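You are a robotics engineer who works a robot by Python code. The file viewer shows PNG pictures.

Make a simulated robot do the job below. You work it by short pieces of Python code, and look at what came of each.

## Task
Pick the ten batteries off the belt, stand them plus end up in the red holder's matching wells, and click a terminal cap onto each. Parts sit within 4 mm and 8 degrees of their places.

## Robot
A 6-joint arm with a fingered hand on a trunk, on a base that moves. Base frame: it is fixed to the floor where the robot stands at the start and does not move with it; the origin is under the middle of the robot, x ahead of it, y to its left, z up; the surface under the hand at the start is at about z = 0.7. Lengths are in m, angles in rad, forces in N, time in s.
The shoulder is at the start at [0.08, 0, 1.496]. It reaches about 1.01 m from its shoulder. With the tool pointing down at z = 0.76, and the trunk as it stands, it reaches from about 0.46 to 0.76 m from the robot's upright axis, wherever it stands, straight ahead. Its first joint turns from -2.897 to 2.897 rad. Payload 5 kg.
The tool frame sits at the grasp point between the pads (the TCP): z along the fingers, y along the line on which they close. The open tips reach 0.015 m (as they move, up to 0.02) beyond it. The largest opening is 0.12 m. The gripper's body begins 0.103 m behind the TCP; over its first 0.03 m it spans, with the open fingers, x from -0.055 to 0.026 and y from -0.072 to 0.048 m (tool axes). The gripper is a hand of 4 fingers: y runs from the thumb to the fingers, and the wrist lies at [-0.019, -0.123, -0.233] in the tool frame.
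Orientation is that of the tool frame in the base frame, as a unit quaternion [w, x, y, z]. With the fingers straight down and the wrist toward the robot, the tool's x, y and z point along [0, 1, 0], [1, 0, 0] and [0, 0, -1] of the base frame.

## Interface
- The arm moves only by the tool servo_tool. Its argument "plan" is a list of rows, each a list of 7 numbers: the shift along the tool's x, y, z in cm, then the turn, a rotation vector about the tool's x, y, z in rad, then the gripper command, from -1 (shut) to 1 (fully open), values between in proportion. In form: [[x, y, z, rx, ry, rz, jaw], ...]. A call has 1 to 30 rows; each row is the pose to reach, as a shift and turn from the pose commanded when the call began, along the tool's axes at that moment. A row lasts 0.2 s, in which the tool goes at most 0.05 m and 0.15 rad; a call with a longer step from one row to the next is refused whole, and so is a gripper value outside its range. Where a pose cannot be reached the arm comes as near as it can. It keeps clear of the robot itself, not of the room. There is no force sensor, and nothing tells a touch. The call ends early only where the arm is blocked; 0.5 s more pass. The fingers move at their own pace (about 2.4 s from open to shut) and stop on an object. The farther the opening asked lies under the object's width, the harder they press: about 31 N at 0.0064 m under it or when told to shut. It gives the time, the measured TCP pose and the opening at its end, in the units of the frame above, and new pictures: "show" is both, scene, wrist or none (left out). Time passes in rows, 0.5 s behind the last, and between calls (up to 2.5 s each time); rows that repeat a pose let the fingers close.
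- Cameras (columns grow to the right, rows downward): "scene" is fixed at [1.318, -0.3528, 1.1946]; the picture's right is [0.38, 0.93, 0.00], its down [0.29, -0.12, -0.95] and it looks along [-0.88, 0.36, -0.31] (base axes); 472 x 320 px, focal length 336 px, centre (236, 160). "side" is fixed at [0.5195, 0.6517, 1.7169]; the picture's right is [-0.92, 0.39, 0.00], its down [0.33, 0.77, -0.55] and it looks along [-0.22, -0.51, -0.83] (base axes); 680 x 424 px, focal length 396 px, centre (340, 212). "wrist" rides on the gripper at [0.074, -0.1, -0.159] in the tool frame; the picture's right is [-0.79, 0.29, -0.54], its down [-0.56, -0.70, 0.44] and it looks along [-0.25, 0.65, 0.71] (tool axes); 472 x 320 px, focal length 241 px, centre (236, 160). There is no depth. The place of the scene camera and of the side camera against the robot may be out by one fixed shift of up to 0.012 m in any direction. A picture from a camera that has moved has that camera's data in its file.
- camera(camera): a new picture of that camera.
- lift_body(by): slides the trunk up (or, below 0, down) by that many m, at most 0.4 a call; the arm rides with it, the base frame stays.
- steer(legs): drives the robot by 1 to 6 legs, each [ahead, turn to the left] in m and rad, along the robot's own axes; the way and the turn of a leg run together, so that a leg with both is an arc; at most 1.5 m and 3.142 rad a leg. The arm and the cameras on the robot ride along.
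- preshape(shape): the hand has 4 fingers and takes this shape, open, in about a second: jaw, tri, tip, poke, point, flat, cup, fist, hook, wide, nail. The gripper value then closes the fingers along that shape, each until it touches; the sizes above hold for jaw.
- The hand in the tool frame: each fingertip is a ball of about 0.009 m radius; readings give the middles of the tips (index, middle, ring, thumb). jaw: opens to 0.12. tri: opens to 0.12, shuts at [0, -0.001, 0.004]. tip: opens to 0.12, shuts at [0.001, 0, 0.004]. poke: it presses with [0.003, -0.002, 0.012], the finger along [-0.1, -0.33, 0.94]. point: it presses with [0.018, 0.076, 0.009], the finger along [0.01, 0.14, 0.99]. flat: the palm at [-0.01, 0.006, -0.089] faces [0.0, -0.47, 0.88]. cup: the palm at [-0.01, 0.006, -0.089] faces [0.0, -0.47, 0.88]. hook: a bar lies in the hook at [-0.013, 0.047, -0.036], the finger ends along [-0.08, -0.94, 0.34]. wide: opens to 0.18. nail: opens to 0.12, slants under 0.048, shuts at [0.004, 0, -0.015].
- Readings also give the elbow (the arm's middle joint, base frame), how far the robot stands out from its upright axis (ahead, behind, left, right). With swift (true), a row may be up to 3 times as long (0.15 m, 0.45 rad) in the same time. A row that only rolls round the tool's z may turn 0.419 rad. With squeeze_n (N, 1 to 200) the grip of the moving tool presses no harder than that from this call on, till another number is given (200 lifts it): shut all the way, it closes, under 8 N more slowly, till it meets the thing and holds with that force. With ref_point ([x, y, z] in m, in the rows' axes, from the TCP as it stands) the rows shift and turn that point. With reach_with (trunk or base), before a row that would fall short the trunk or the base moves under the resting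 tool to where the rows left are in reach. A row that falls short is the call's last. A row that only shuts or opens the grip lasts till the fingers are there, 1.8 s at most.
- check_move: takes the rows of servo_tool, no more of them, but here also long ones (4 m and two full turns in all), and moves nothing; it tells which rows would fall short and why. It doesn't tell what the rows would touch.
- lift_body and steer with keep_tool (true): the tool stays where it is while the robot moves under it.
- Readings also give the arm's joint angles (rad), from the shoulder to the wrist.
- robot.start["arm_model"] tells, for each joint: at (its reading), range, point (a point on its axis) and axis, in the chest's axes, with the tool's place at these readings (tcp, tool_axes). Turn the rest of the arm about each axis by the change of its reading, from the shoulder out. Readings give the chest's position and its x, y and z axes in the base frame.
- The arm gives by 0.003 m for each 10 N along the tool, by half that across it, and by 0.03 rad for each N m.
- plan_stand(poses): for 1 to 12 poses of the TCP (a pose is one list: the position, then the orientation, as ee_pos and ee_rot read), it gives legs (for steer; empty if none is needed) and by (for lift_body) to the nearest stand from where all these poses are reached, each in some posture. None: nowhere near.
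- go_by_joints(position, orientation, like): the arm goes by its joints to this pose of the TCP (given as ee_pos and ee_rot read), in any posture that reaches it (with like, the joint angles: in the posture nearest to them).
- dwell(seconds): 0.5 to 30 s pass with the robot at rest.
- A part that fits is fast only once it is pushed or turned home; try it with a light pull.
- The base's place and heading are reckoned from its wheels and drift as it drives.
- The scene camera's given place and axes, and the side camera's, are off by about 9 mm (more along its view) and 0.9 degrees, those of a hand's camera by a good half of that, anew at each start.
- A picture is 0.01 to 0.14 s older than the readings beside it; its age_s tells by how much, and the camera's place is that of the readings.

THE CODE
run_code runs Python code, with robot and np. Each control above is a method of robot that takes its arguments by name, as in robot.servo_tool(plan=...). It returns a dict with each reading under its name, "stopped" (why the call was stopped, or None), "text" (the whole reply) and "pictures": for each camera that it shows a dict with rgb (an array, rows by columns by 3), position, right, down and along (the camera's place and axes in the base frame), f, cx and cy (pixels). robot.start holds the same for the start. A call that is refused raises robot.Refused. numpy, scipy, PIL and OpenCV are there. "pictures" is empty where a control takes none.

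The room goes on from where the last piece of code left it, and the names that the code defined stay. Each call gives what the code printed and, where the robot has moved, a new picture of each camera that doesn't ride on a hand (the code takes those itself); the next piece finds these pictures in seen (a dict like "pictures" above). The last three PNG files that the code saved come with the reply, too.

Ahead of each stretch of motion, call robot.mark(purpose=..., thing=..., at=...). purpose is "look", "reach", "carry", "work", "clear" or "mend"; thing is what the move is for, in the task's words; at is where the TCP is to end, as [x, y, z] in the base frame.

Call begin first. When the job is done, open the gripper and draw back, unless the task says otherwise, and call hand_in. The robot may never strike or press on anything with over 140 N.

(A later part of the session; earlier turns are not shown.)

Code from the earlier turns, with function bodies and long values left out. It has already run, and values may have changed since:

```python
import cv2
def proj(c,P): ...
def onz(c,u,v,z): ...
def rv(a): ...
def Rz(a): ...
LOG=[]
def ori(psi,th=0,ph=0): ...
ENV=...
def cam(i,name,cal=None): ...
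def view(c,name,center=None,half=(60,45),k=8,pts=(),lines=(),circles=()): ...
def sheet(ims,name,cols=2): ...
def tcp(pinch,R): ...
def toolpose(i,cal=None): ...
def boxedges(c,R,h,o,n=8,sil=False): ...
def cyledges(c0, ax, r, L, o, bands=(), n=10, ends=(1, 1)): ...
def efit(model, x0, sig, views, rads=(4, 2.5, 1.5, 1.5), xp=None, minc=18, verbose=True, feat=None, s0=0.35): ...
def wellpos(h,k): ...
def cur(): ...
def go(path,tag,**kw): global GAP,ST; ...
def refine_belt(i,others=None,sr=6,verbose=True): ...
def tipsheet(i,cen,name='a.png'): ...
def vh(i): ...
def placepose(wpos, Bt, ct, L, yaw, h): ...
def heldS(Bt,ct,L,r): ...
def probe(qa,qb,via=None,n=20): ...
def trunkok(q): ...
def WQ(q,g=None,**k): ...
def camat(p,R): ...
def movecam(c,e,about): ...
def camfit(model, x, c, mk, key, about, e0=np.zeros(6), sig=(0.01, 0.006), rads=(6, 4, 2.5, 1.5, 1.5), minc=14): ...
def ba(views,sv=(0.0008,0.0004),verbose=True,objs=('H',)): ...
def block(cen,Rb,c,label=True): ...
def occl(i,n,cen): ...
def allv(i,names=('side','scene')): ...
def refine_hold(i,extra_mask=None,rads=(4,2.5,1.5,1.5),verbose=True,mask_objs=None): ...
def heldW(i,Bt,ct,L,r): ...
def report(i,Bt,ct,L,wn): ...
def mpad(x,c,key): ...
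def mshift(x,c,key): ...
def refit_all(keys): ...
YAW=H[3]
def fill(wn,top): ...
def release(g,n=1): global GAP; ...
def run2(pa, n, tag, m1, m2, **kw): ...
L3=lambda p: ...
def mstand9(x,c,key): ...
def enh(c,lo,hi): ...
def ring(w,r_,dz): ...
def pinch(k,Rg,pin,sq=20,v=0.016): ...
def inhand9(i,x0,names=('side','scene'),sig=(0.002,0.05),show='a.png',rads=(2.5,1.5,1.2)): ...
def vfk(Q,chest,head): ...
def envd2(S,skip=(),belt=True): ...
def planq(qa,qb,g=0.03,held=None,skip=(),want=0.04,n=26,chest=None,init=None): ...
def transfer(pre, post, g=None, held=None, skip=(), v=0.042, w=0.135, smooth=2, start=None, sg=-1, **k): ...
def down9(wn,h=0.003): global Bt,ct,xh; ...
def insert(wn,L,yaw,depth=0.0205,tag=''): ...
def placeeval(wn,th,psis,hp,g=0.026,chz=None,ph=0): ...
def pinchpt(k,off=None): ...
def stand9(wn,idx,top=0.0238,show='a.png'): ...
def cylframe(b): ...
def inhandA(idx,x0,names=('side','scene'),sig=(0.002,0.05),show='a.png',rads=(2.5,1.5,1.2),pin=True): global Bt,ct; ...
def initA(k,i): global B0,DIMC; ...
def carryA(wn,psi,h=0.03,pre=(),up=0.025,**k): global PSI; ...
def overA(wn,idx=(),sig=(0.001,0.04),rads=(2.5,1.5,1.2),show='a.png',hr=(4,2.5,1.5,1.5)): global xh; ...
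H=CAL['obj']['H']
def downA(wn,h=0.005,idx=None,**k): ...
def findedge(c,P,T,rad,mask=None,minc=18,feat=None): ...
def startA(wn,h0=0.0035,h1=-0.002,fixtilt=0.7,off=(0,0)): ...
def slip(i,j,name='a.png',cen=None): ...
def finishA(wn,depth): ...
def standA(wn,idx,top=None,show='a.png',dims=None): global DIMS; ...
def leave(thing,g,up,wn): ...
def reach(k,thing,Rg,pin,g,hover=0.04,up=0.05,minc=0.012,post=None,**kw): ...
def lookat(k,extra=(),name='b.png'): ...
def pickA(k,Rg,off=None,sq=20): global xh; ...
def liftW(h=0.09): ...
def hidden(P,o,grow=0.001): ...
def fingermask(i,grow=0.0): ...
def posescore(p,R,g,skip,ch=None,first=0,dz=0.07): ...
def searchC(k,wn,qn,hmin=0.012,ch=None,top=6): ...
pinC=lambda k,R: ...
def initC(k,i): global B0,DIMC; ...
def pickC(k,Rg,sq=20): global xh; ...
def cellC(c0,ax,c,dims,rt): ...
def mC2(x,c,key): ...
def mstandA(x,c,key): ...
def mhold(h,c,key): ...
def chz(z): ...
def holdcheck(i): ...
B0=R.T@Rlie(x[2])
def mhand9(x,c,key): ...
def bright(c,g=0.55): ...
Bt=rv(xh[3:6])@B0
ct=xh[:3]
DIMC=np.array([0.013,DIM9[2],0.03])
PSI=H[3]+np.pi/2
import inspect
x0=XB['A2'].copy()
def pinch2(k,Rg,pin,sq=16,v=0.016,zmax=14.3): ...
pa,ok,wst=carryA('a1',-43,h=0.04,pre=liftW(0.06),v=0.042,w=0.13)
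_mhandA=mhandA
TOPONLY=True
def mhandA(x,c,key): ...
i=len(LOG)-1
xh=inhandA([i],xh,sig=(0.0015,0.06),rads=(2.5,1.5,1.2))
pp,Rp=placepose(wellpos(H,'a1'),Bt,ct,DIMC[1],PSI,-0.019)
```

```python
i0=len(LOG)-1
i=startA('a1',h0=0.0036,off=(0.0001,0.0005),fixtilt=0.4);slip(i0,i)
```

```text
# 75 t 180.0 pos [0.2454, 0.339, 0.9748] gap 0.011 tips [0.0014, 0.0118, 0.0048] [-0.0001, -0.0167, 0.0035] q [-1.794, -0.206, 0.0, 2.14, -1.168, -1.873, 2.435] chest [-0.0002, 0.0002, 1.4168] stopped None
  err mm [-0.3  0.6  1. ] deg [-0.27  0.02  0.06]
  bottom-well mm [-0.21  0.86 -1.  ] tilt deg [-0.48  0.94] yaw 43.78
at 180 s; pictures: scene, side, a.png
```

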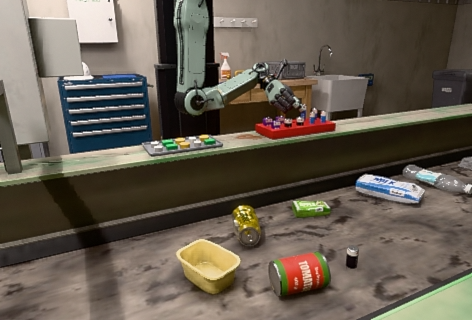

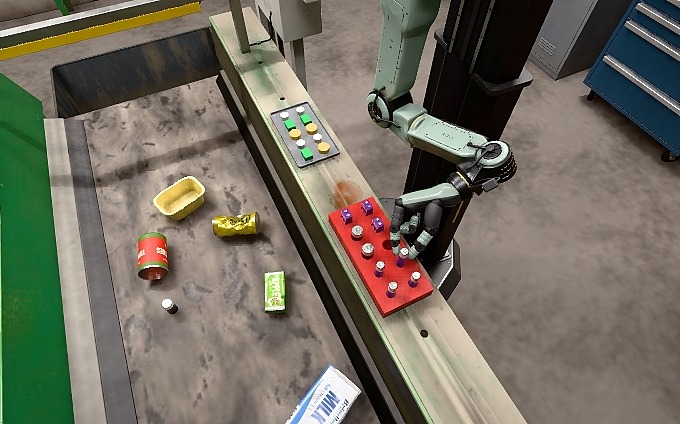

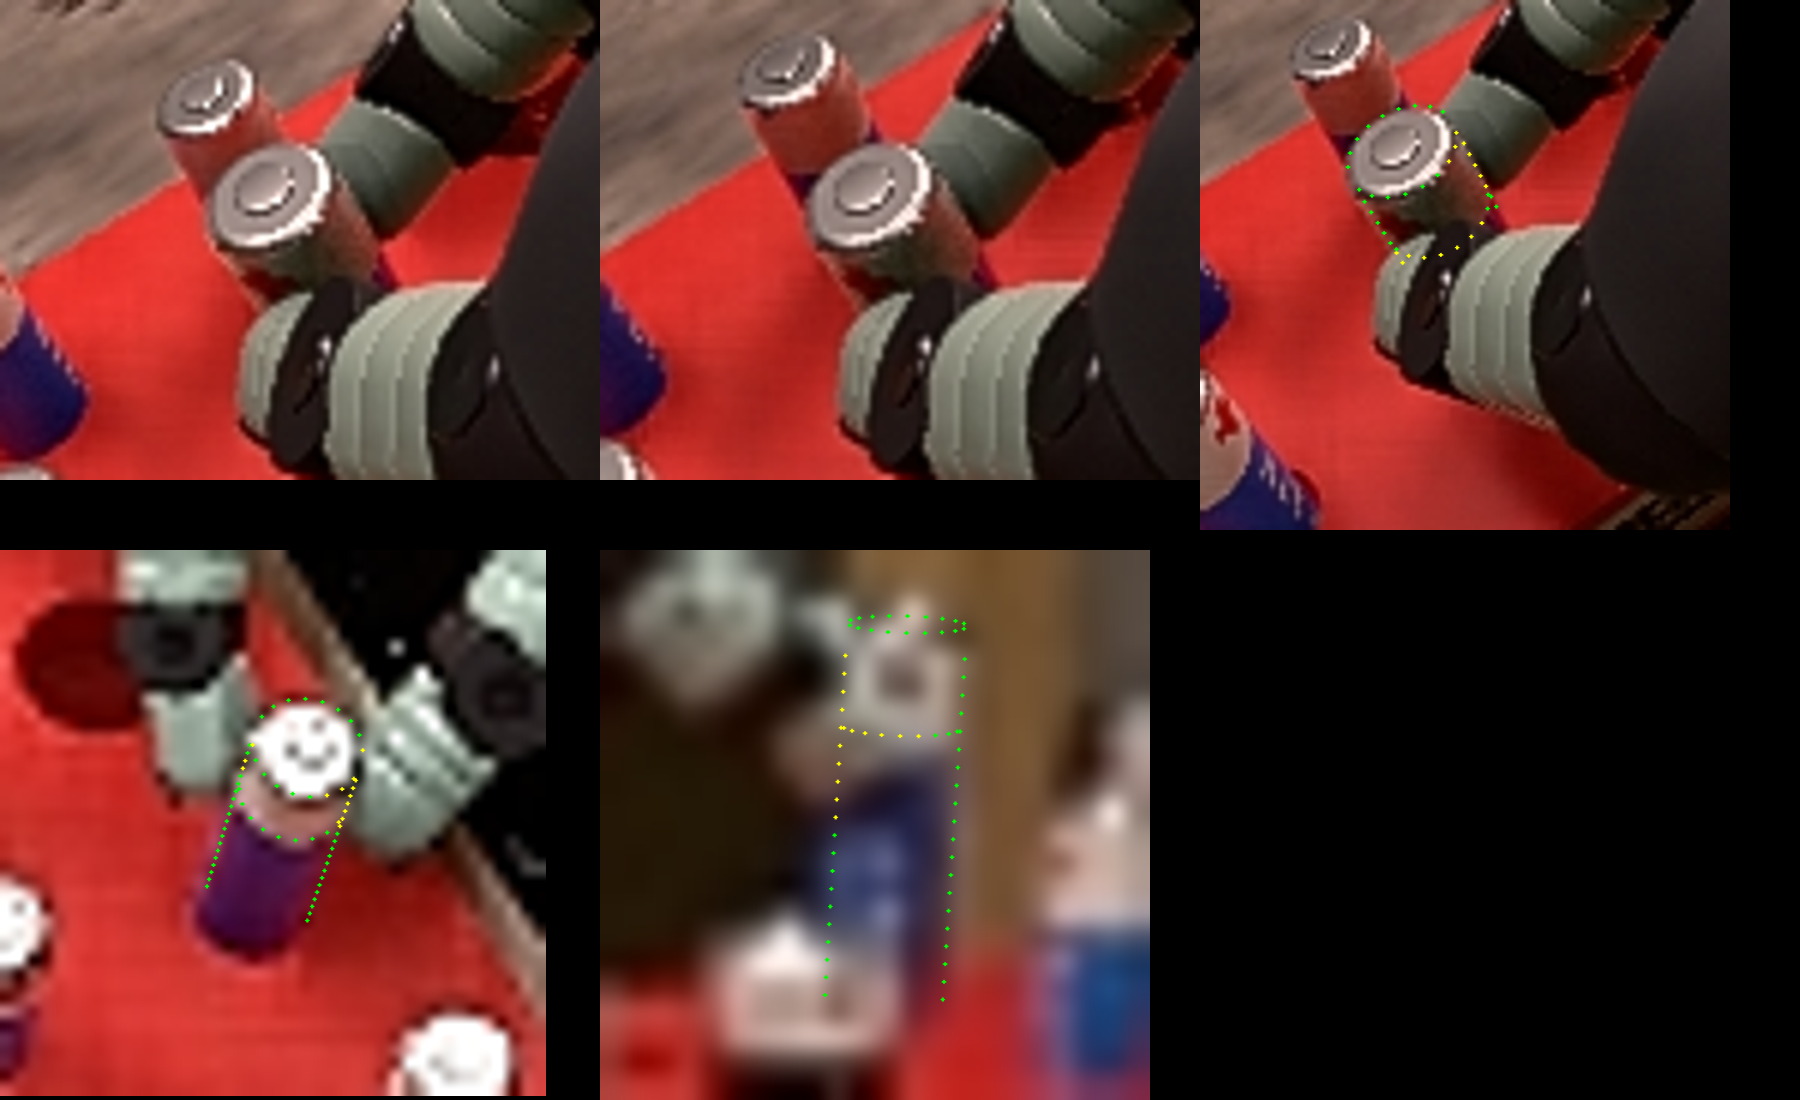

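```python
def shiftpx(i,j,c=(220,198),h=9):
    a=cv2.cvtColor(LOG[i]['wrist']['rgb'],cv2.COLOR_RGB2GRAY).astype(np.float32);b=cv2.cvtColor(LOG[j]['wrist']['rgb'],cv2.COLOR_RGB2GRAY).astype(np.float32)
    k=4;T=cv2.resize(a[c[1]-h:c[1]+h,c[0]-h:c[0]+h],None,fx=k,fy=k,interpolation=cv2.INTER_CUBIC);S=cv2.resize(b[c[1]-h-8:c[1]+h+8,c[0]-h-8:c[0]+h+8],None,fx=k,fy=k,interpolation=cv2.INTER_CUBIC)
    m=cv2.matchTemplate(S,T,cv2.TM_CCOEFF_NORMED);y,x=np.unravel_index(m.argmax(),m.shape);return np.array([x/k-8,y/k-8]),float(m.max())
print(shiftpx(74,75))
p,R=cur()[:2];go([(p-[0,0,0.002],R,0),(p-[0,0.0003,0.005],R,0)],'a1mid');i=len(LOG)-1;report(i,Bt,ct,DIMC[1],'a1');s=shiftpx(74,i);print(s)
if np.abs(s[0]).max()<0.8:
    i=finishA('a1',0.019);print(shiftpx(74,i))
slip(74,i)
```

```text
(array([0., 0.]), 0.9874334335327148)
# 76 t 180.7 pos [0.2447, 0.3378, 0.9698] gap 0.011 tips [0.0014, 0.0118, 0.0048] [-0.0001, -0.0167, 0.0035] q [-1.796, -0.211, 0.0, 2.131, -1.162, -1.869, 2.452] chest [-0.0002, 0.0002, 1.4168] stopped None
  err mm [-0.6 -1.2  0. ] deg [ 0.13 -0.   -0.06]
  bottom-well mm [-0.84 -0.55 -5.96] tilt deg [-0.49  0.81] yaw 43.72
(array([ 0.25, -0.5 ]), 0.9086804986000061)
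# 77 t 181.6 pos [0.2445, 0.3387, 0.9554] gap 0.011 tips [0.0014, 0.0118, 0.0048] [-0.0001, -0.0167, 0.0035] q [-1.791, -0.215, 0.0, 2.096, -1.148, -1.852, 2.501] chest [-0.0002, 0.0001, 1.4168] stopped None
  err mm [-0.3  0.8 -0.4] deg [ 0.03 -0.12 -0.46]
  bottom-well mm [ -0.13   0.8  -19.38] tilt deg [-0.26  0.23] yaw 43.25
(array([ 0. , -0.5]), 0.9292449355125427)
at 182 s; pictures: scene, side, a.png
```

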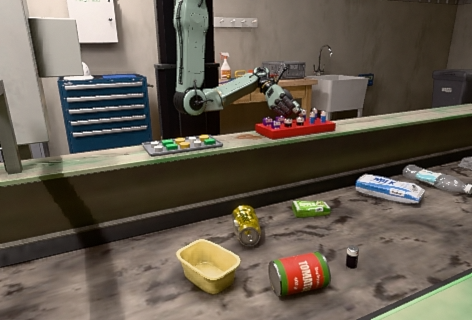

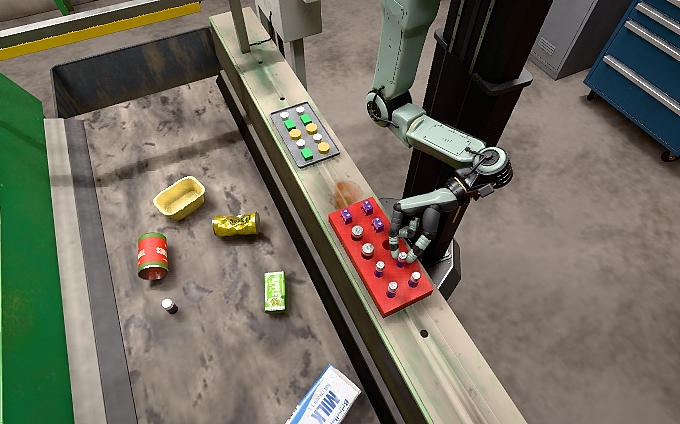

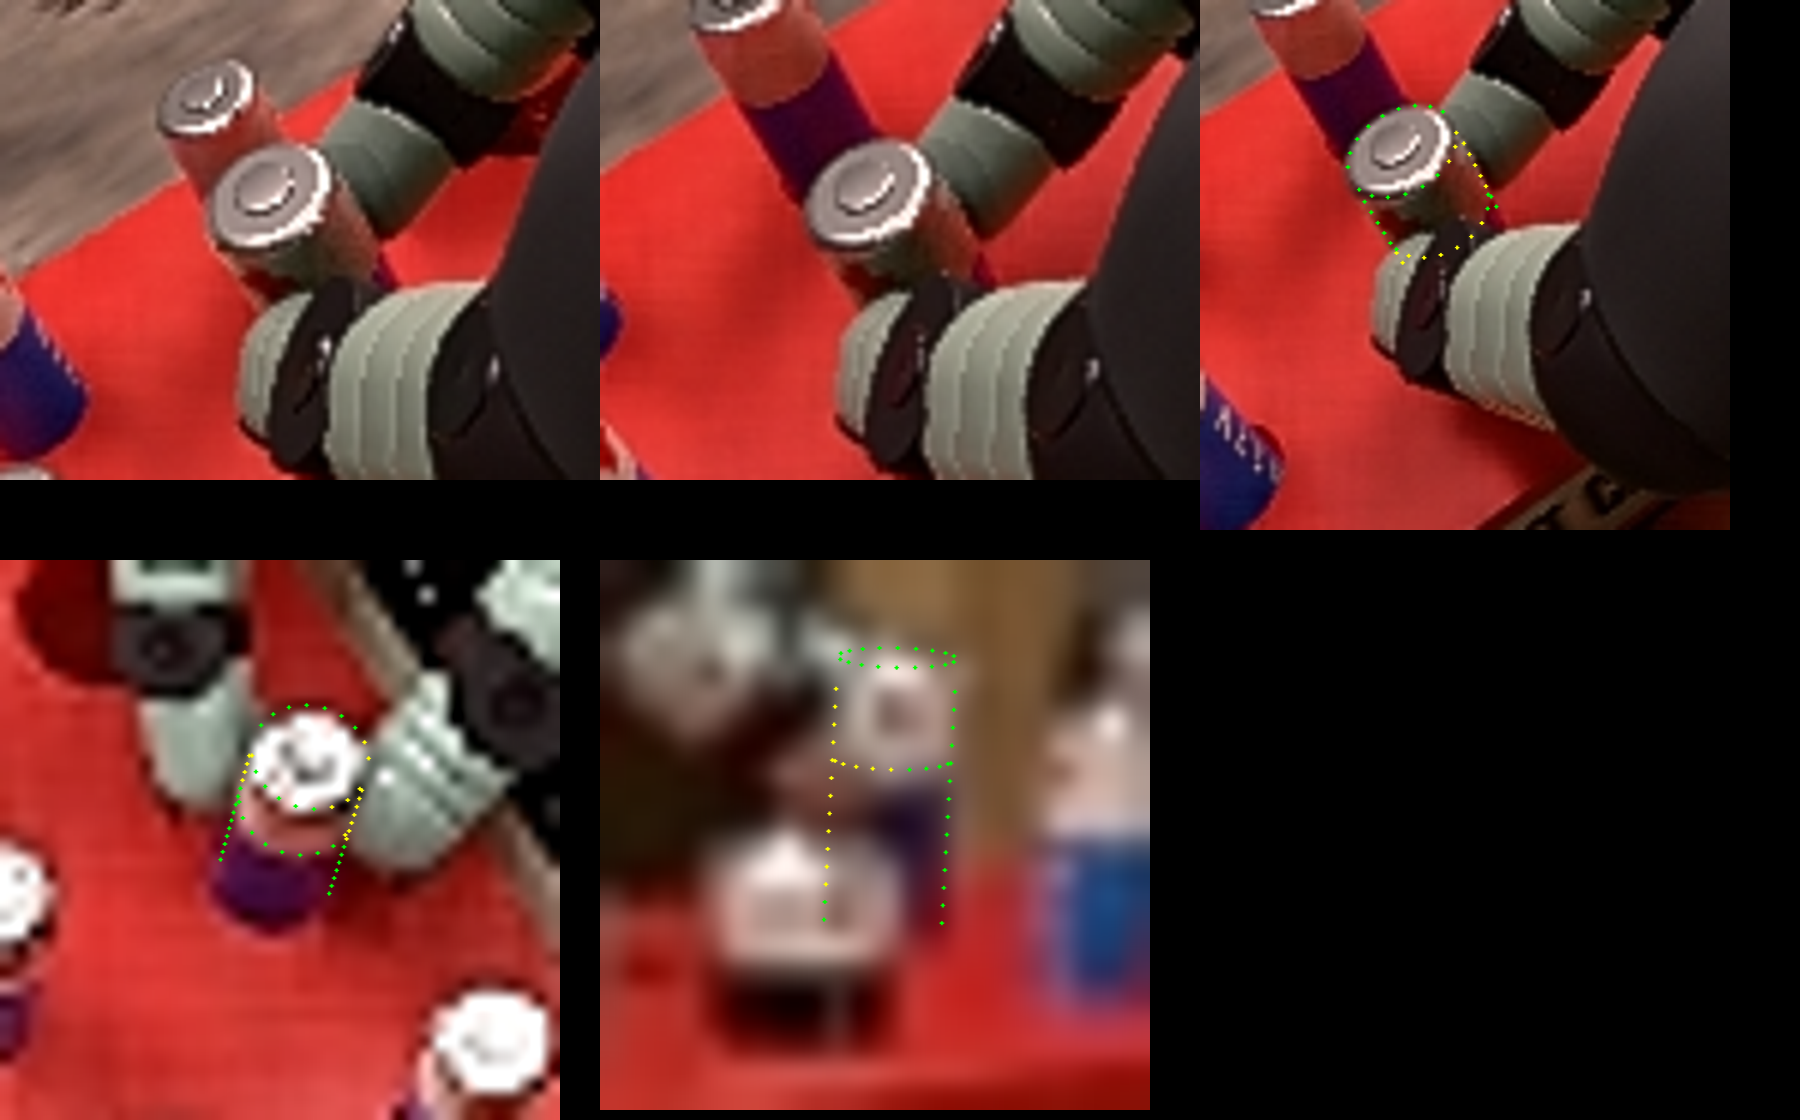

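```python
fill('a1',0.044);i=leave('blue cell',0.026,0.055,'a1');xs=standA('a1',[i]);TOPONLY=False
print(ENV)
```

```text
rows 4 q end [-1.79 -0.18  2.23 -1.2  -1.92  2.34] lim margin [1.07 0.94 0.34 1.66 0.09 0.5 ] min|q6| 1.85 max dq [0.   0.02 0.07 0.03 0.03 0.08]
  close: {('hand', 'holder'): (0.015, 0), ('hand', 'bat_a2'): (0.027, 0), ('hand', 'bat_c3'): (0.028, 0), ('hand', 'bat_n3'): (0.01, 0), ('hand', 'bat_a3'): (0.027, 1)}
  check: every row is in reach
# 78 t 183.7 pos [0.2462, 0.3383, 1.0126] gap 0.026 tips [0.0022, 0.0221, 0.005] [0.0008, -0.024, 0.0031] q [-1.791, -0.175, 0.0, 2.231, -1.199, -1.922, 2.33] chest [-0.0002, 0.0002, 1.4168] stopped None
  err mm [ 0.1 -0.3  0.8] deg [-0.18  0.15  0.02]
  camfit 78 [ 0.1 -0.1  0.2  0.3  0.2  0.5] 37 0.08
a1 top-well mm [-0.8 -0.8 41. ] tilt [ 2.5 -0.7]
{'ledge': ('b', [0.297, 0, 0.6], [0.083, 2, 0.301], np.float64(0.06148916451831105)), 'skirt': ('b', [0.4, 0, 0.6], [0.035, 2, 0.15], 0.0634), 'far': ('b', [1.1, 0, 0.6], [0.11, 2, 0.35], 0.052), 'post': ('b', [0.345, -0.7, 1.3], [0.03, 0.04, 0.5], 0.0634), 'holder': ('b', [np.float64(0.2793674325248403), np.float64(0.2952850504220606), np.float64(0.9155360832312401)], [0.06, 0.135, 0.015], np.float64(0.06148916451831105)), 'tray': ('b', [0.306, -0.131, 0.905], [0.06, 0.118, 0.014], np.float64(0.06148916451831105)), 'tub': ('b', [0.697, -0.175, 0.728], [0.07, 0.046, 0.03], 0.39), 'can': ('c', [0.605, -0.038, 0.735], [0.525, -0.011, 0.735], 0.036), 'tom': ('c', [0.8, -0.045, 0.74], [0.808, 0.02, 0.74], 0.045), 'apple': ('b', [0.523, 0.215, 0.72], [0.028, 0.056, 0.02], -0.3), 'milk': ('b', [0.52, 0.56, 0.73], [0.115, 0.045, 0.045], 0.5), 'C3': ('c', [np.float64(0.7878207286140765), np.float64(0.146993796111699), np.float64(0.7006783653782284)], [np.float64(0.7878207286140765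), np.float64(0.146993796111699), np.float64(0.7406783653782284)], 0.013), 'bat_n1': ('b', array([0.3127, 0.1934, 0.9415]), [0.0088, 0.0132, 0.011], np.float64(0.06148916451831105)), 'bat_n2': ('b', array([0.2588, 0.19  , 0.944 ]), [0.0088, 0.0132, 0.0135], np.float64(0.06148916451831105)), 'bat_a2': ('c', array([0.3036, 0.3489, 0.9202]), array([0.3036, 0.3489, 0.9688]), 0.009), 'bat_a4': ('c', array([0.3004, 0.4008, 0.9202]), array([0.3004, 0.4008, 0.9688]), 0.009), 'bat_c3': ('c', array([0.3067, 0.297 , 0.9202]), array([0.3067, 0.297 , 0.9514]), 0.013), 'bat_c1': ('c', array([0.3099, 0.2452, 0.9202]), array([0.3099, 0.2452, 0.9514]), 0.013), 'bat_n3': ('b', array([0.2559, 0.2419, 0.9437]), [0.0088, 0.0132, 0.0135], np.float64(0.060927005139151946)), 'bat_a3': ('c', array([0.2465, 0.3975, 0.9202]), array([0.2465, 0.3975, 0.9688]), 0.009), 'bat_a1': ('c', array([0.2496, 0.3456, 0.9202]), array([0.2496, 0.3456, 0.9688]), 0.009)}
at 184 s; pictures: scene, side, a.png
```

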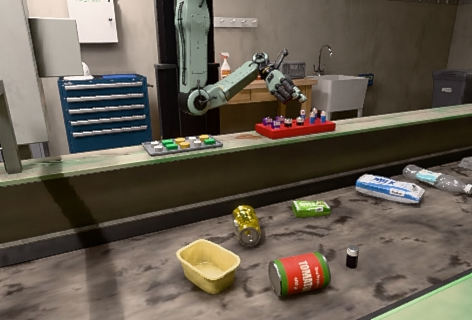

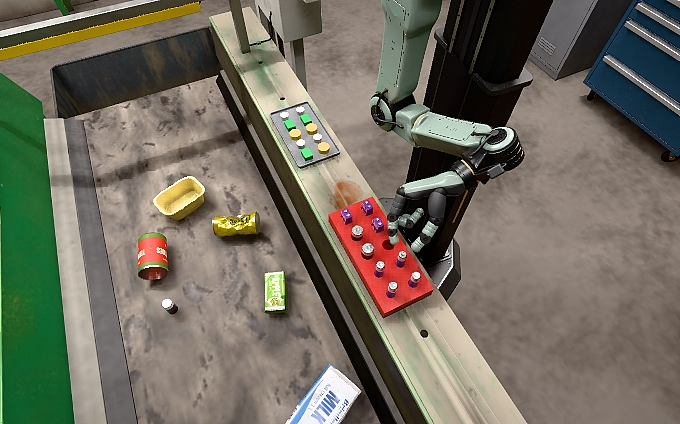

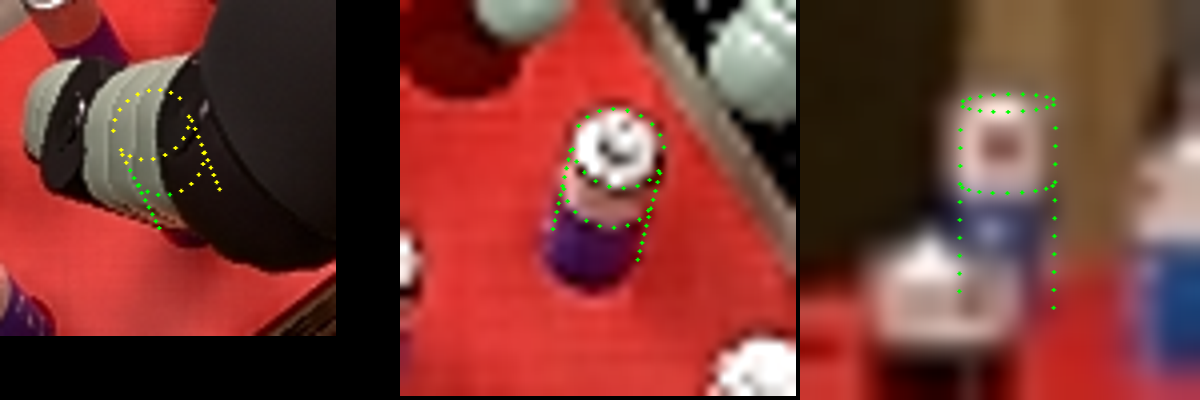

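```python
TC=np.array([0.306,-0.131,0.912])
vis=[]
for i in range(len(LOG)):
    if 'wrist' not in LOG[i]: continue
    c=cam(i,'wrist');d=TC-c['position'];z=d@c['along']
    if z>0.05:
        u=proj(c,TC)
        if -40<u[0]<510 and -40<u[1]<360: vis.append((i,LOG[i].get('tag'),round(float(np.linalg.norm(d)),2),u.round()))
print(vis)
ims=[view(cam(0,'side'),None,TC,(45,42),10),view(cam(78,'side'),None,TC,(45,42),10),view(cam(78,'scene'),None,TC,(45,20),10),view(cam(0,'scene'),None,TC,(45,20),10)];sheet(ims,'a.png',2)
```

```text
[(50, 'N3a', 0.63, array([451.,  71.])), (78, 'a1out', 0.57, array([508.,  62.]))]
at 184 s; pictures: a.png
```

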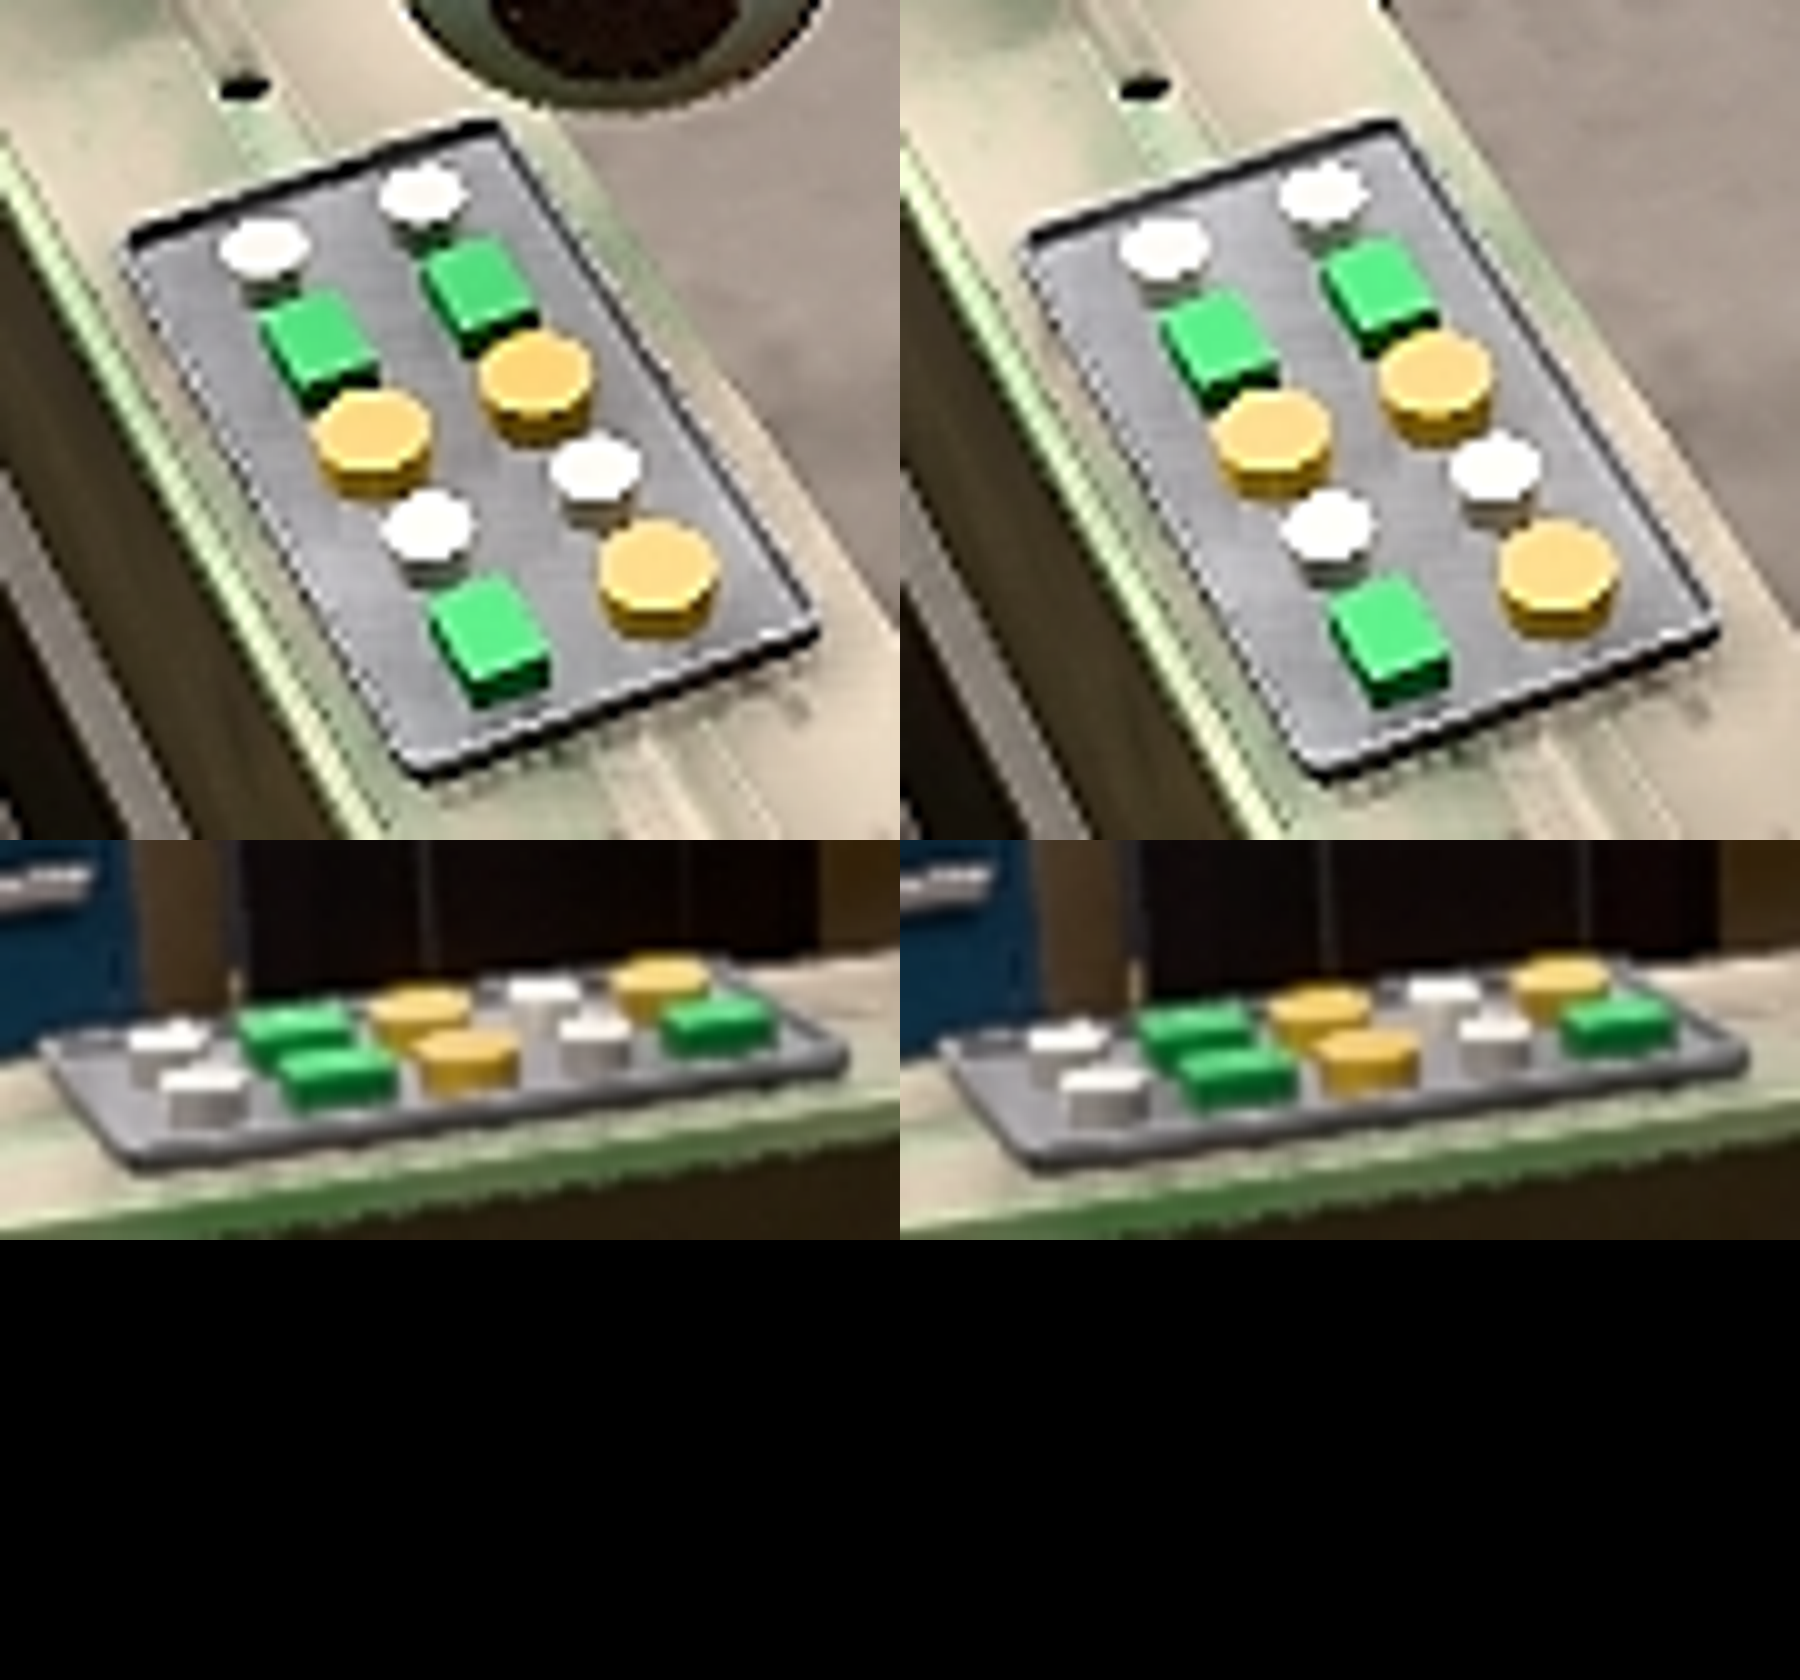

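```python
def avgcam(name,idx):
    c=dict(cam(idx[0],name));c['rgb']=np.median([LOG[i][name]['rgb'] for i in idx],0).astype(np.uint8);return c
cs=avgcam('side',[65,66,67,68,69,73,74,75,76,77,78]);cn=avgcam('scene',[65,66,67,68,69,73,74,75,76,77,78])
u0=proj(cs,TC);o=np.array([int(u0[0]-45),int(u0[1]-42)])
px={'W1':(1165-900,248),'G1':(1218-900,338),'Y1':(1273-900,432),'W3':(1328-900,527),'G3':(1390-900,627),'W2':(1322-900,196),'G2':(1379-900,286),'Y2':(1437-900,373),'W4':(1495-900,468),'Y3':(1559-900,564)}
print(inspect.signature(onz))
CP={k:onz(cs,o+np.array(v)/10,0.917) for k,v in px.items()};print(CP)
YAW=H[3]
def capedges(k,pos,R,dim,o,n=7):
    # pos: centre of the top face; R: z up
    if k=='G': return boxedges(pos-R[:,2]*dim[2]/2,R,[dim[0],dim[1],dim[2]/2],o,n=n)
    return cyledges(pos-R[:,2]*dim[1],R[:,2],dim[0],dim[1],o,n=4)
KS=list(px)
def mcaps(x,c,key):
    zt=x[0];dims={'W':[x[1],x[2]],'Y':[x[3],x[4]],'G':[x[5],x[6],x[7]]};out=[]
    for j,k in enumerate(KS):
        d=dims[k[0]];out.append(capedges(k[0],np.r_[x[9+2*j:11+2*j],zt+d[-1]],Rz(x[8]),d,c['position']))
    return [np.concatenate([o_[m] for o_ in out]) for m in range(3)]
x0=np.r_[0.904,0.0115,0.013,0.0155,0.013,0.0115,0.016,0.013,YAW,np.concatenate([CP[k][:2] for k in KS])]
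xc=efit(mcaps,x0,[0.003]+[0.002]*7+[0.03]+[0.002]*20,[(cs,None,0),(cn,None,0)],rads=(2,1.5,1.2,1.2),minc=14)
ims=[]
for c,h in((cs,(45,42)),(cn,(45,20))):
    P,T,K=mcaps(xc,c,0);ims.append(view(c,None,TC,h,16,pts=P[K]))
sheet(ims,'a.png',1)
```

```text
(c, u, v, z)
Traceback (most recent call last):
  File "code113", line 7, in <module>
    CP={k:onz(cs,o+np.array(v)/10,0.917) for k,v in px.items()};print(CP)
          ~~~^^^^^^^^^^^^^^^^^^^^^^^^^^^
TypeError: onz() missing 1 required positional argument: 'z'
at 184 s; pictures: none, as the robot has not moved
```

```python
CP={k:onz(cs,*(o+np.array(v)/10),0.917) for k,v in px.items()};print(CP)
YAW=H[3]
def capedges(k,pos,R,dim,o,n=7):
    # pos: centre of the top face; R: z up
    if k=='G': return boxedges(pos-R[:,2]*dim[2]/2,R,[dim[0],dim[1],dim[2]/2],o,n=n)
    return cyledges(pos-R[:,2]*dim[1],R[:,2],dim[0],dim[1],o,n=4)
KS=list(px)
def mcaps(x,c,key):
    zt=x[0];dims={'W':[x[1],x[2]],'Y':[x[3],x[4]],'G':[x[5],x[6],x[7]]};out=[]
    for j,k in enumerate(KS):
        d=dims[k[0]];out.append(capedges(k[0],np.r_[x[9+2*j:11+2*j],zt+d[-1]],Rz(x[8]),d,c['position']))
    return [np.concatenate([o_[m] for o_ in out]) for m in range(3)]
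x0=np.r_[0.904,0.0115,0.013,0.0155,0.013,0.0115,0.016,0.013,YAW,np.concatenate([CP[k][:2] for k in KS])]
xc=efit(mcaps,x0,[0.003]+[0.002]*7+[0.03]+[0.002]*20,[(cs,None,0),(cn,None,0)],rads=(2,1.5,1.2,1.2),minc=14)
ims=[]
for c,h in((cs,(45,42)),(cn,(45,20))):
    P,T,K=mcaps(xc,c,0);ims.append(view(c,None,TC,h,14,pts=P[K]))
sheet(ims,'a.png',1)
print([(k,(Rz(YAW).T@np.r_[xc[9+2*j:11+2*j],0])[:2].round(4).tolist()) for j,k in enumerate(KS)])
```

```text
{'W1': array([ 0.3359, -0.2141,  0.917 ]), 'G1': array([ 0.3334, -0.1732,  0.917 ]), 'Y1': array([ 0.3309, -0.132 ,  0.917 ]), 'W3': array([ 0.3287, -0.0919,  0.917 ]), 'G3': array([ 0.3254, -0.0508,  0.917 ]), 'W2': array([ 0.2866, -0.2174,  0.917 ]), 'G2': array([ 0.2838, -0.1755,  0.917 ]), 'Y2': array([ 0.2805, -0.1361,  0.917 ]), 'W4': array([ 0.2784, -0.0952,  0.917 ]), 'Y3': array([ 0.275 , -0.0547,  0.917 ])}
fit [ 0.905   0.012   0.0131  0.016   0.0131  0.0118  0.0163  0.013   0.0157  0.3362 -0.2139  0.3336 -0.1732  0.3312 -0.1318  0.3288 -0.0911  0.3262 -0.0503
  0.2866 -0.217   0.284  -0.1762  0.2812 -0.1351  0.2786 -0.0939  0.2761 -0.0534] 
 +- [0.0002 0.0001 0.0002 0.0001 0.0003 0.0001 0.0001 0.0002 0.0088 0.0003 0.0003 0.0002 0.0002 0.0003 0.0003 0.0003 0.0003 0.0002 0.0002 0.0003 0.0003 0.0002
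 0.0002 0.0003 0.0003 0.0003 0.0003 0.0003 0.0003] 
 n,med [(434, 0.13), (433, 0.3)]
[('W1', [0.3226, -0.2339]), ('G1', [0.3225, -0.1932]), ('Y1', [0.3226, -0.1518]), ('W3', [0.3226, -0.111]), ('G3', [0.3225, -0.07]), ('W2', [0.2728, -0.2341]), ('G2', [0.2727, -0.1932]), ('Y2', [0.2724, -0.1519]), ('W4', [0.2723, -0.1107]), ('Y3', [0.2724, -0.0701])]
at 184 s; pictures: none, as the robot has not moved
```

```python
CAP={k:np.r_[xc[9+2*j:11+2*j],xc[0]+0.013] for j,k in enumerate(KS)}
DIMK={'W':[0.012,0.013],'Y':[0.016,0.013],'G':[0.0118,0.0163,0.013]}
WN=['n1','n2','n3','c1','c2','c3','a1','a2','a3','a4'];TOPH={'n':0.029,'c':0.032,'a':0.046}
for d in (0.15,0.2,0.25,0.3):
  for z in (1.42,1.48,1.54):
    ch=np.array([-d,0,z]);o=[]
    for th in (0,-15):
      for psi in (-36,3.5,43):
        R=ori(psi,th);n=0;m=9;ar=9
        for P in list(CAP.values())+[wellpos(H,w)+[0,0,TOPH[w[0]]] for w in WN]:
            s=posescore(tcp(P,R),R,0.03,(),ch,dz=0.06)
            if s and s['ok']: n+=1;m=min(m,s['lim'],s['trunk'],abs(s['q'][4])-0.2,s['q'][2]-0.3);ar=min(ar,s['arm'])
        o.append((n,round(float(m),2)))
    print(d,z,o)
```

```text
Traceback (most recent call last):
  File "code115", line 10, in <module>
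    for P in list(CAP.values())+[wellpos(H,w)+[0,0,TOPH[w[0]]] for w in WN]:
                                 ~~~~~~~^^^^^
  File "code19", line 4, in wellpos
    def wellpos(h,k): i,j=WN[k];return np.array([h[0],h[1],h[2]])+Rz(h[3])@np.array([i*h[7]/2,j*h[8],0])
                          ~~^^^
TypeError: list indices must be integers or slices, not str
at 184 s; pictures: none, as the robot has not moved
```

```python
WN={**{k:(1,j-2) for j,k in enumerate(['n1','c1','c3','a2','a4'])},**{k:(-1,j-2) for j,k in enumerate(['n2','n3','c2','a1','a3'])}}
print({k:wellpos(H,k).round(4).tolist() for k in WN})
import types,dis
def gl(f):
    out=set()
    def rec(co):
        for ins in dis.get_instructions(co):
            if ins.opname=='LOAD_GLOBAL': out.add(ins.argval)
        for c_ in co.co_consts:
            if isinstance(c_,types.CodeType): rec(c_)
    rec(f.__code__);return out
USED={}
for nm,f in list(globals().items()):
    if isinstance(f,types.FunctionType) and f.__globals__ is globals():
        for g_ in gl(f):
            if g_ in globals() and not callable(globals()[g_]) and not isinstance(globals()[g_],types.ModuleType): USED.setdefault(g_,[]).append(nm)
print({k:v[:4] for k,v in USED.items()})
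```

```text
{'n1': [0.3131, 0.1933, 0.9302], 'c1': [0.3099, 0.2452, 0.9302], 'c3': [0.3067, 0.297, 0.9302], 'a2': [0.3036, 0.3489, 0.9302], 'a4': [0.3004, 0.4008, 0.9302], 'n2': [0.2591, 0.19, 0.9302], 'n3': [0.2559, 0.2419, 0.9302], 'c2': [0.2528, 0.2938, 0.9302], 'a1': [0.2496, 0.3456, 0.9302], 'a3': [0.2465, 0.3975, 0.9302]}
{'C0': ['sc', 't3'], 'W0': ['wr'], 'JA': ['fk'], 'TCP0': ['fk'], 'q0': ['fk'], 'JP': ['fk'], 'R0': ['fk'], 'L2': ['ik', 'veval'], 'a1': ['ik', 'veval'], 'QR': ['ik', 'evalpose', 'veval', '_au'], 'WT': ['ik', 'hand_sph', 'veval', 'vfk'], 'a2': ['ik', 'veval'], 'RZ': ['ik', 'veval', 'vfk'], 'L1': ['ik', 'veval'], 'robot': ['snap', 'chk', 'go', 'lift'], 'LOG': ['snap', 'go', 'cam', 'robmask'], 'D': ['ori', 'pickopts', 'go', 'report'], 'RD': ['ori'], 'ENV': ['clear', 'envd', 'envlines', 'fill'], 'CMD': ['torow'], 'BAT': ['pickopts', 'stand'], 'WELL': ['placeopts'], 'PO': ['stand'], 'ZS': ['stand'], 'PL': ['stand'], 'YAW': ['bx', 'beltmask'], 'JI': ['state', 'f'], 'ST': ['state', 'headof', 'f'], 'CAL': ['toolpose', 'cam', 'beltmask', 'beltortho'], 'MR': ['cam', 'rawpose', 'camat'], 'MT': ['cam', 'rawpose', 'camat'], 'PALM': ['robmask'], 'YR': ['beltortho', 'beltmatch'], 'RES': ['beltortho', 'beltmatch'], 'XR': ['beltortho', 'beltmatch'], 'BM': ['ba', 'addviews'], 'EXTRA': ['ba'], 'EO': ['ba'], 'OPRI': ['ba'], 'PIN': ['tcp'], 'VB': ['addviews', 'refine_belt', 'reach', 'pickA'], 'FKO': ['rawpose'], 'GAM': ['findedge'], 'WN': ['wellpos', '_mh'], 'GAP': ['_mk', 'pinch', 'transfer', 'pinch2'], 'F': ['t3'], 'S0': ['t3'], 'EZ': ['mC', 'startA', 'finishA', 'mstandA'], 'PINH': ['pinchpt'], 'ZB': ['pinchpt', 'envd2', 'initA', 'pickA'], 'XB': ['pinchpt', 'refit_all', 'initA', 'lookat'], 'B0': ['mhand9', 'down9', 'mhandA', 'inhandA'], 'PALM2': ['fingermask'], 'ch':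 ['probe'], 'R': ['probe'], 'qs': ['probe'], 'p': ['probe'], 'EY': ['_mh', 'cylframe'], 'FILLED': ['_mh', 'refine_hold', 'fill', 'holdcheck'], 'EX': ['_mh'], 'LP': ['block'], 'LT': ['block'], 'DIM9': ['block', 'refit_all', 'mstand9', 'down9'], 'H': ['refine_hold', 'report', 'mpad', 'fill'], 'ct': ['mshift', 'down9', 'insert', 'inhandA'], 'Bt': ['mshift', 'down9', 'insert', 'inhandA'], 'xh': ['down9', 'overA', 'slip'], 'TOPONLY': ['mhandA'], 'DIMA': ['initA', 'standA'], 'PSI': ['carryA', 'downA', 'finishA'], 'DIMC': ['carryA', 'overA', 'downA', 'startA'], 'DIMS': ['mstandA'], 'RT': ['mstandA', '_mhandA'], 'DIMCC': ['standA', 'initC'], 'KS': ['mcaps']}
at 184 s; pictures: none, as the robot has not moved
```

```python
for d in (0.15,0.2,0.25,0.3):
  for z in (1.42,1.48,1.54):
    ch=np.array([-d,0,z]);o=[]
    for th in (0,-15):
      for psi in (-36,3.5,43):
        R=ori(psi,th);n=0;m=9;ar=9
        for P in list(CAP.values())+[wellpos(H,w)+[0,0,TOPH[w[0]]] for w in WN]:
            s=posescore(tcp(P,R),R,0.03,(),ch,dz=0.06)
            if s and s['ok']: n+=1;m=min(m,s['lim'],s['trunk'],abs(s['q'][4])-0.2,s['q'][2]-0.3);ar=min(ar,s['arm'])
        o.append((n,round(float(m),2)))
    print(d,z,o)
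```

```text
0.15 1.42 [(7, 0.08), (15, 0.04), (11, 0.07), (10, 0.08), (8, 0.07), (18, 0.07)]
0.15 1.48 [(6, 0.06), (17, 0.05), (18, 0.05), (8, 0.04), (14, 0.04), (17, 0.08)]
0.15 1.54 [(10, 0.05), (15, 0.08), (19, 0.06), (7, 0.04), (14, 0.06), (16, 0.07)]
0.2 1.42 [(10, 0.11), (20, 0.08), (14, 0.06), (10, 0.12), (16, 0.07), (20, 0.13)]
0.2 1.48 [(11, 0.06), (20, 0.06), (20, 0.1), (10, 0.16), (19, 0.05), (20, 0.09)]
0.2 1.54 [(17, 0.05), (20, 0.04), (20, 0.13), (11, 0.08), (18, 0.06), (20, 0.07)]
0.25 1.42 [(10, 0.24), (20, 0.15), (18, 0.07), (10, 0.15), (20, 0.08), (20, 0.2)]
0.25 1.48 [(17, 0.06), (20, 0.18), (20, 0.17), (10, 0.28), (20, 0.15), (20, 0.21)]
0.25 1.54 [(20, 0.13), (20, 0.16), (20, 0.25), (16, 0.07), (20, 0.13), (20, 0.18)]
0.3 1.42 [(15, 0.07), (20, 0.21), (20, 0.12), (10, 0.19), (20, 0.15), (20, 0.26)]
0.3 1.48 [(20, 0.08), (20, 0.3), (20, 0.24), (15, 0.09), (20, 0.27), (20, 0.32)]
0.3 1.54 [(20, 0.2), (20, 0.28), (20, 0.36), (19, 0.09), (20, 0.25), (20, 0.3)]
at 184 s; pictures: none, as the robot has not moved
```

```python
ENV.pop('A1',None)
chn=np.array([-0.29,0,1.51])
for th in (0,-10,-18):
    for psi in (-10,3,15,28,40):
        R=ori(psi,th,-1.5);s=posescore(tcp(pinC('C3',R),R),R,0.044,('C3',),dz=0.05)
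        s2=posescore(tcp(wellpos(H,'c2')+[0,0,0.017],R),R,0.036,('holder',),chn)
        f=lambda s:None if s is None else (s['q'].round(2).tolist(),round(float(s['hand']),3),s['at'],round(float(s['lim']),2),round(float(s['arm']),3),bool(s['ok']))
        print(th,psi,f(s),f(s2))
print(cur()[3])
```

```text
0 -10 ([-0.25, 0.71, 0.48, -0.46, -0.62, 0.73], 0.044, 'tom', 0.45, 0.124, True) ([-0.73, 0.18, 1.7, -0.52, -1.44, 0.86], 0.003, 'bat_c3', 0.4, 0.197, True)
0 3 ([-0.2, 0.69, 0.54, -0.18, -0.56, 0.27], 0.05, 'tom', 0.5, 0.117, True) ([-0.67, 0.14, 1.75, -0.38, -1.33, 0.6], 0.001, 'bat_c3', 0.49, 0.203, True)
0 15 ([-0.16, 0.71, 0.49, 0.13, -0.53, -0.19], 0.052, 'tom', 0.45, 0.125, True) ([-0.61, 0.11, 1.78, -0.23, -1.26, 0.35], 0.003, 'bat_c3', 0.55, 0.205, True)
0 28 None ([-0.54, 0.11, 1.78, -0.03, -1.22, 0.05], 0.007, 'bat_c3', 0.58, 0.199, True)
0 40 None ([-0.48, 0.13, 1.76, 0.14, -1.23, -0.22], 0.013, 'bat_c3', 0.58, 0.192, True)
-10 -10 None ([-0.78, 0.26, 1.59, -0.63, -1.54, 0.82], 0.002, 'bat_c3', 0.31, 0.189, True)
-10 3 ([-0.27, 0.75, 0.41, -0.52, -0.58, 0.52], 0.061, 'tom', 0.38, 0.13, True) ([-0.75, 0.2, 1.67, -0.54, -1.42, 0.6], 0.001, 'bat_c3', 0.42, 0.195, True)
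-10 15 ([-0.23, 0.69, 0.53, -0.23, -0.55, 0.06], 0.063, 'tom', 0.49, 0.118, True) ([-0.7, 0.15, 1.73, -0.41, -1.32, 0.37], 0.003, 'bat_c3', 0.5, 0.2, True)
-10 28 ([-0.18, 0.69, 0.52, 0.12, -0.53, -0.45], 0.066, 'tom', 0.49, 0.119, True) ([-0.64, 0.12, 1.77, -0.25, -1.24, 0.1], 0.008, 'bat_c3', 0.57, 0.206, True)
-10 40 ([-0.13, 0.75, 0.4, 0.44, -0.53, -0.93], 0.061, 'tom', 0.36, 0.137, False) ([-0.58, 0.11, 1.78, -0.07, -1.21, -0.18], 0.013, 'bat_c3', 0.6, 0.202, True)
-18 -10 None ([-0.82, 0.32, 1.48, -0.72, -1.61, 0.79], 0.001, 'bat_c3', 0.25, 0.181, True)
-18 3 None ([-0.8, 0.25, 1.59, -0.65, -1.49, 0.58], 0.001, 'bat_c3', 0.37, 0.188, True)
-18 15 ([-0.28, 0.71, 0.47, -0.52, -0.55, 0.28], 0.071, 'tom', 0.43, 0.117, True) ([-0.77, 0.19, 1.67, -0.56, -1.37, 0.38], 0.004, 'bat_c3', 0.47, 0.194, True)
-18 28 ([-0.23, 0.65, 0.59, -0.16, -0.51, -0.25], 0.068, 'tom', 0.55, 0.106, True) ([-0.71, 0.13, 1.74, -0.41, -1.26, 0.13], 0.008, 'bat_c3', 0.56, 0.201, True)
-18 40 ([-0.18, 0.65, 0.59, 0.19, -0.52, -0.75], 0.061, 'tom', 0.56, 0.106, True) ([-0.65, 0.1, 1.78, -0.24, -1.19, -0.14], 0.013, 'bat_a1', 0.63, 0.206, True)
[-1.791 -0.175  2.231 -1.199 -1.922  2.33 ]
at 184 s; pictures: none, as the robot has not moved
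```

```python
Rg=ori(19,-10,-1.5)
pb=reach('C3','black cell',Rg,pinC('C3',Rg),0.044,hover=0.035,up=0.04)
if pb is None: lookat('C3')
else: print(len(pb))
```

```text
rows 20 q end [-0.21  0.61  0.78 -0.1  -0.71 -0.12] lim margin [1.1  0.98 0.34 1.66 0.11 0.69] min|q6| 0.71 max dq [0.13 0.07 0.15 0.11 0.14 0.19]
  close: {('hand', 'bat_a1'): (0.029, 0), ('arm', 'bat_n2'): (0.034, 9)}
  check: every row is in reach
# 79 t 188.3 pos [0.7894, 0.1509, 0.7776] gap 0.0449 tips [0.0005, 0.0309, 0.005] [-0.0001, -0.0312, 0.0021] q [-0.215, 0.618, 0.0, 0.773, -0.089, -0.703, -0.131] chest [-0.0, 0.0, 1.4168] stopped None
  err mm [ 0.4  3.9 -0.9] deg [0.32 0.03 0.37]
  belt refine 79 221 [-0.58  0.12  0.13 -0.31 -0.63 -0.53]
fit [0.7888 0.1463 0.0128 0.0484 0.035 ] 
 +- [0.0001 0.0001 0.     0.     0.    ] 
 n,med [(48, 0.33), (56, 0.22), (54, 0.41)]
[0.789  0.1469 0.0128 0.0484 0.035 ]
at 188 s; pictures: scene, side, b.png
```

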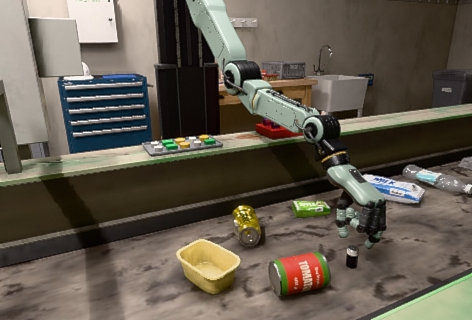

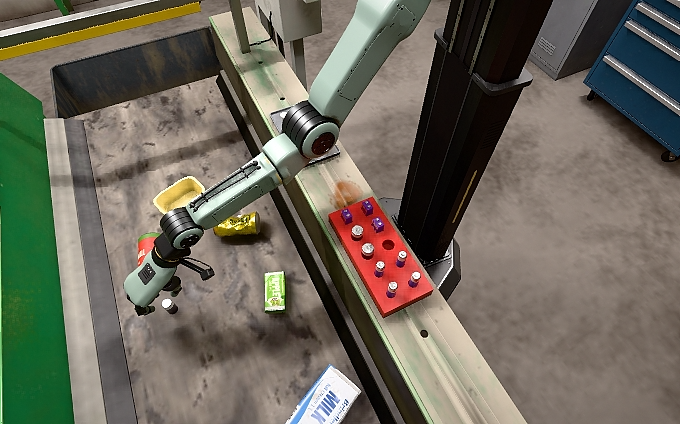

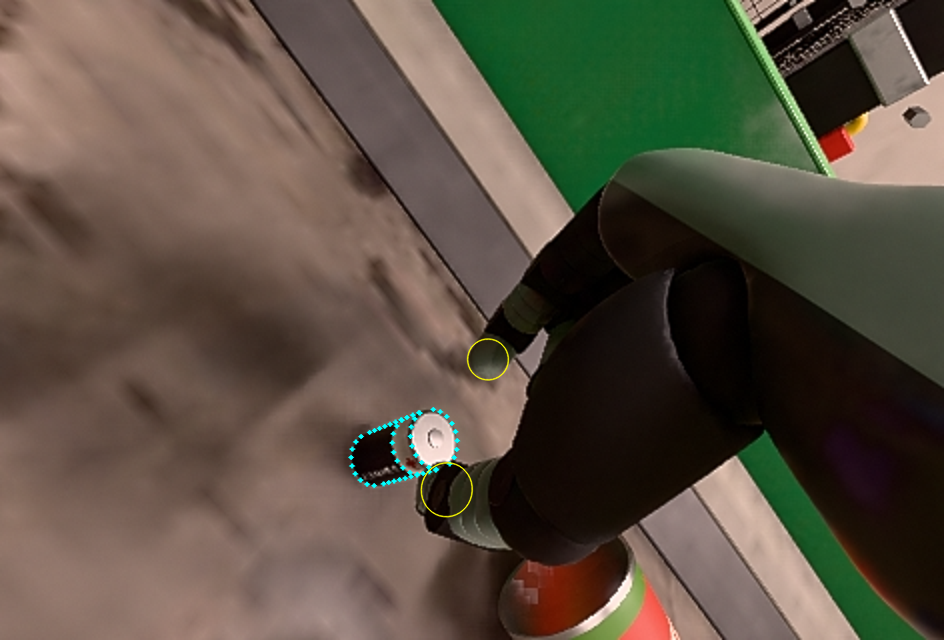

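```python
i=pickC('C3',Rg,sq=18)
```

```text
rows 4 q end [-0.21  0.68  0.54 -0.12 -0.54 -0.09] lim margin [2.65 1.48 0.51 2.74 1.34 2.88] min|q6| 0.54 max dq [0.   0.02 0.09 0.01 0.06 0.02]
  close: {}
  check: every row is in reach
# 80 t 191.2 pos [0.7897, 0.1475, 0.7447] gap 0.0221 tips [0.0007, 0.0176, 0.0049] [-0.0003, -0.021, 0.0021] q [-0.211, 0.684, 0.0, 0.546, -0.119, -0.545, -0.093] chest [-0.0, 0.0001, 1.4168] stopped None
  err mm [0.7 1.2 0.8] deg [ 0.26  0.13 -0.13]
  belt refine 80 215 [-0.03  0.   -0.   -0.01 -0.2  -0.02]
[ 0.0025 -0.0018  0.0196  0.      0.    ]
  wrist only [ 0.0026 -0.0014  0.0193 -0.0101  0.0194]
fit [ 0.0026 -0.0014  0.0193 -0.011   0.024 ] 
 +- [0.0001 0.0001 0.0001 0.0038 0.0047] 
 n,med [(44, 0.09), (74, 0.14)]
  pinch in cell frame mm [-1.1  0.1 15.9] axis [-0.1576  0.0496 -0.9863]
at 191 s; pictures: scene, side, c.png
```

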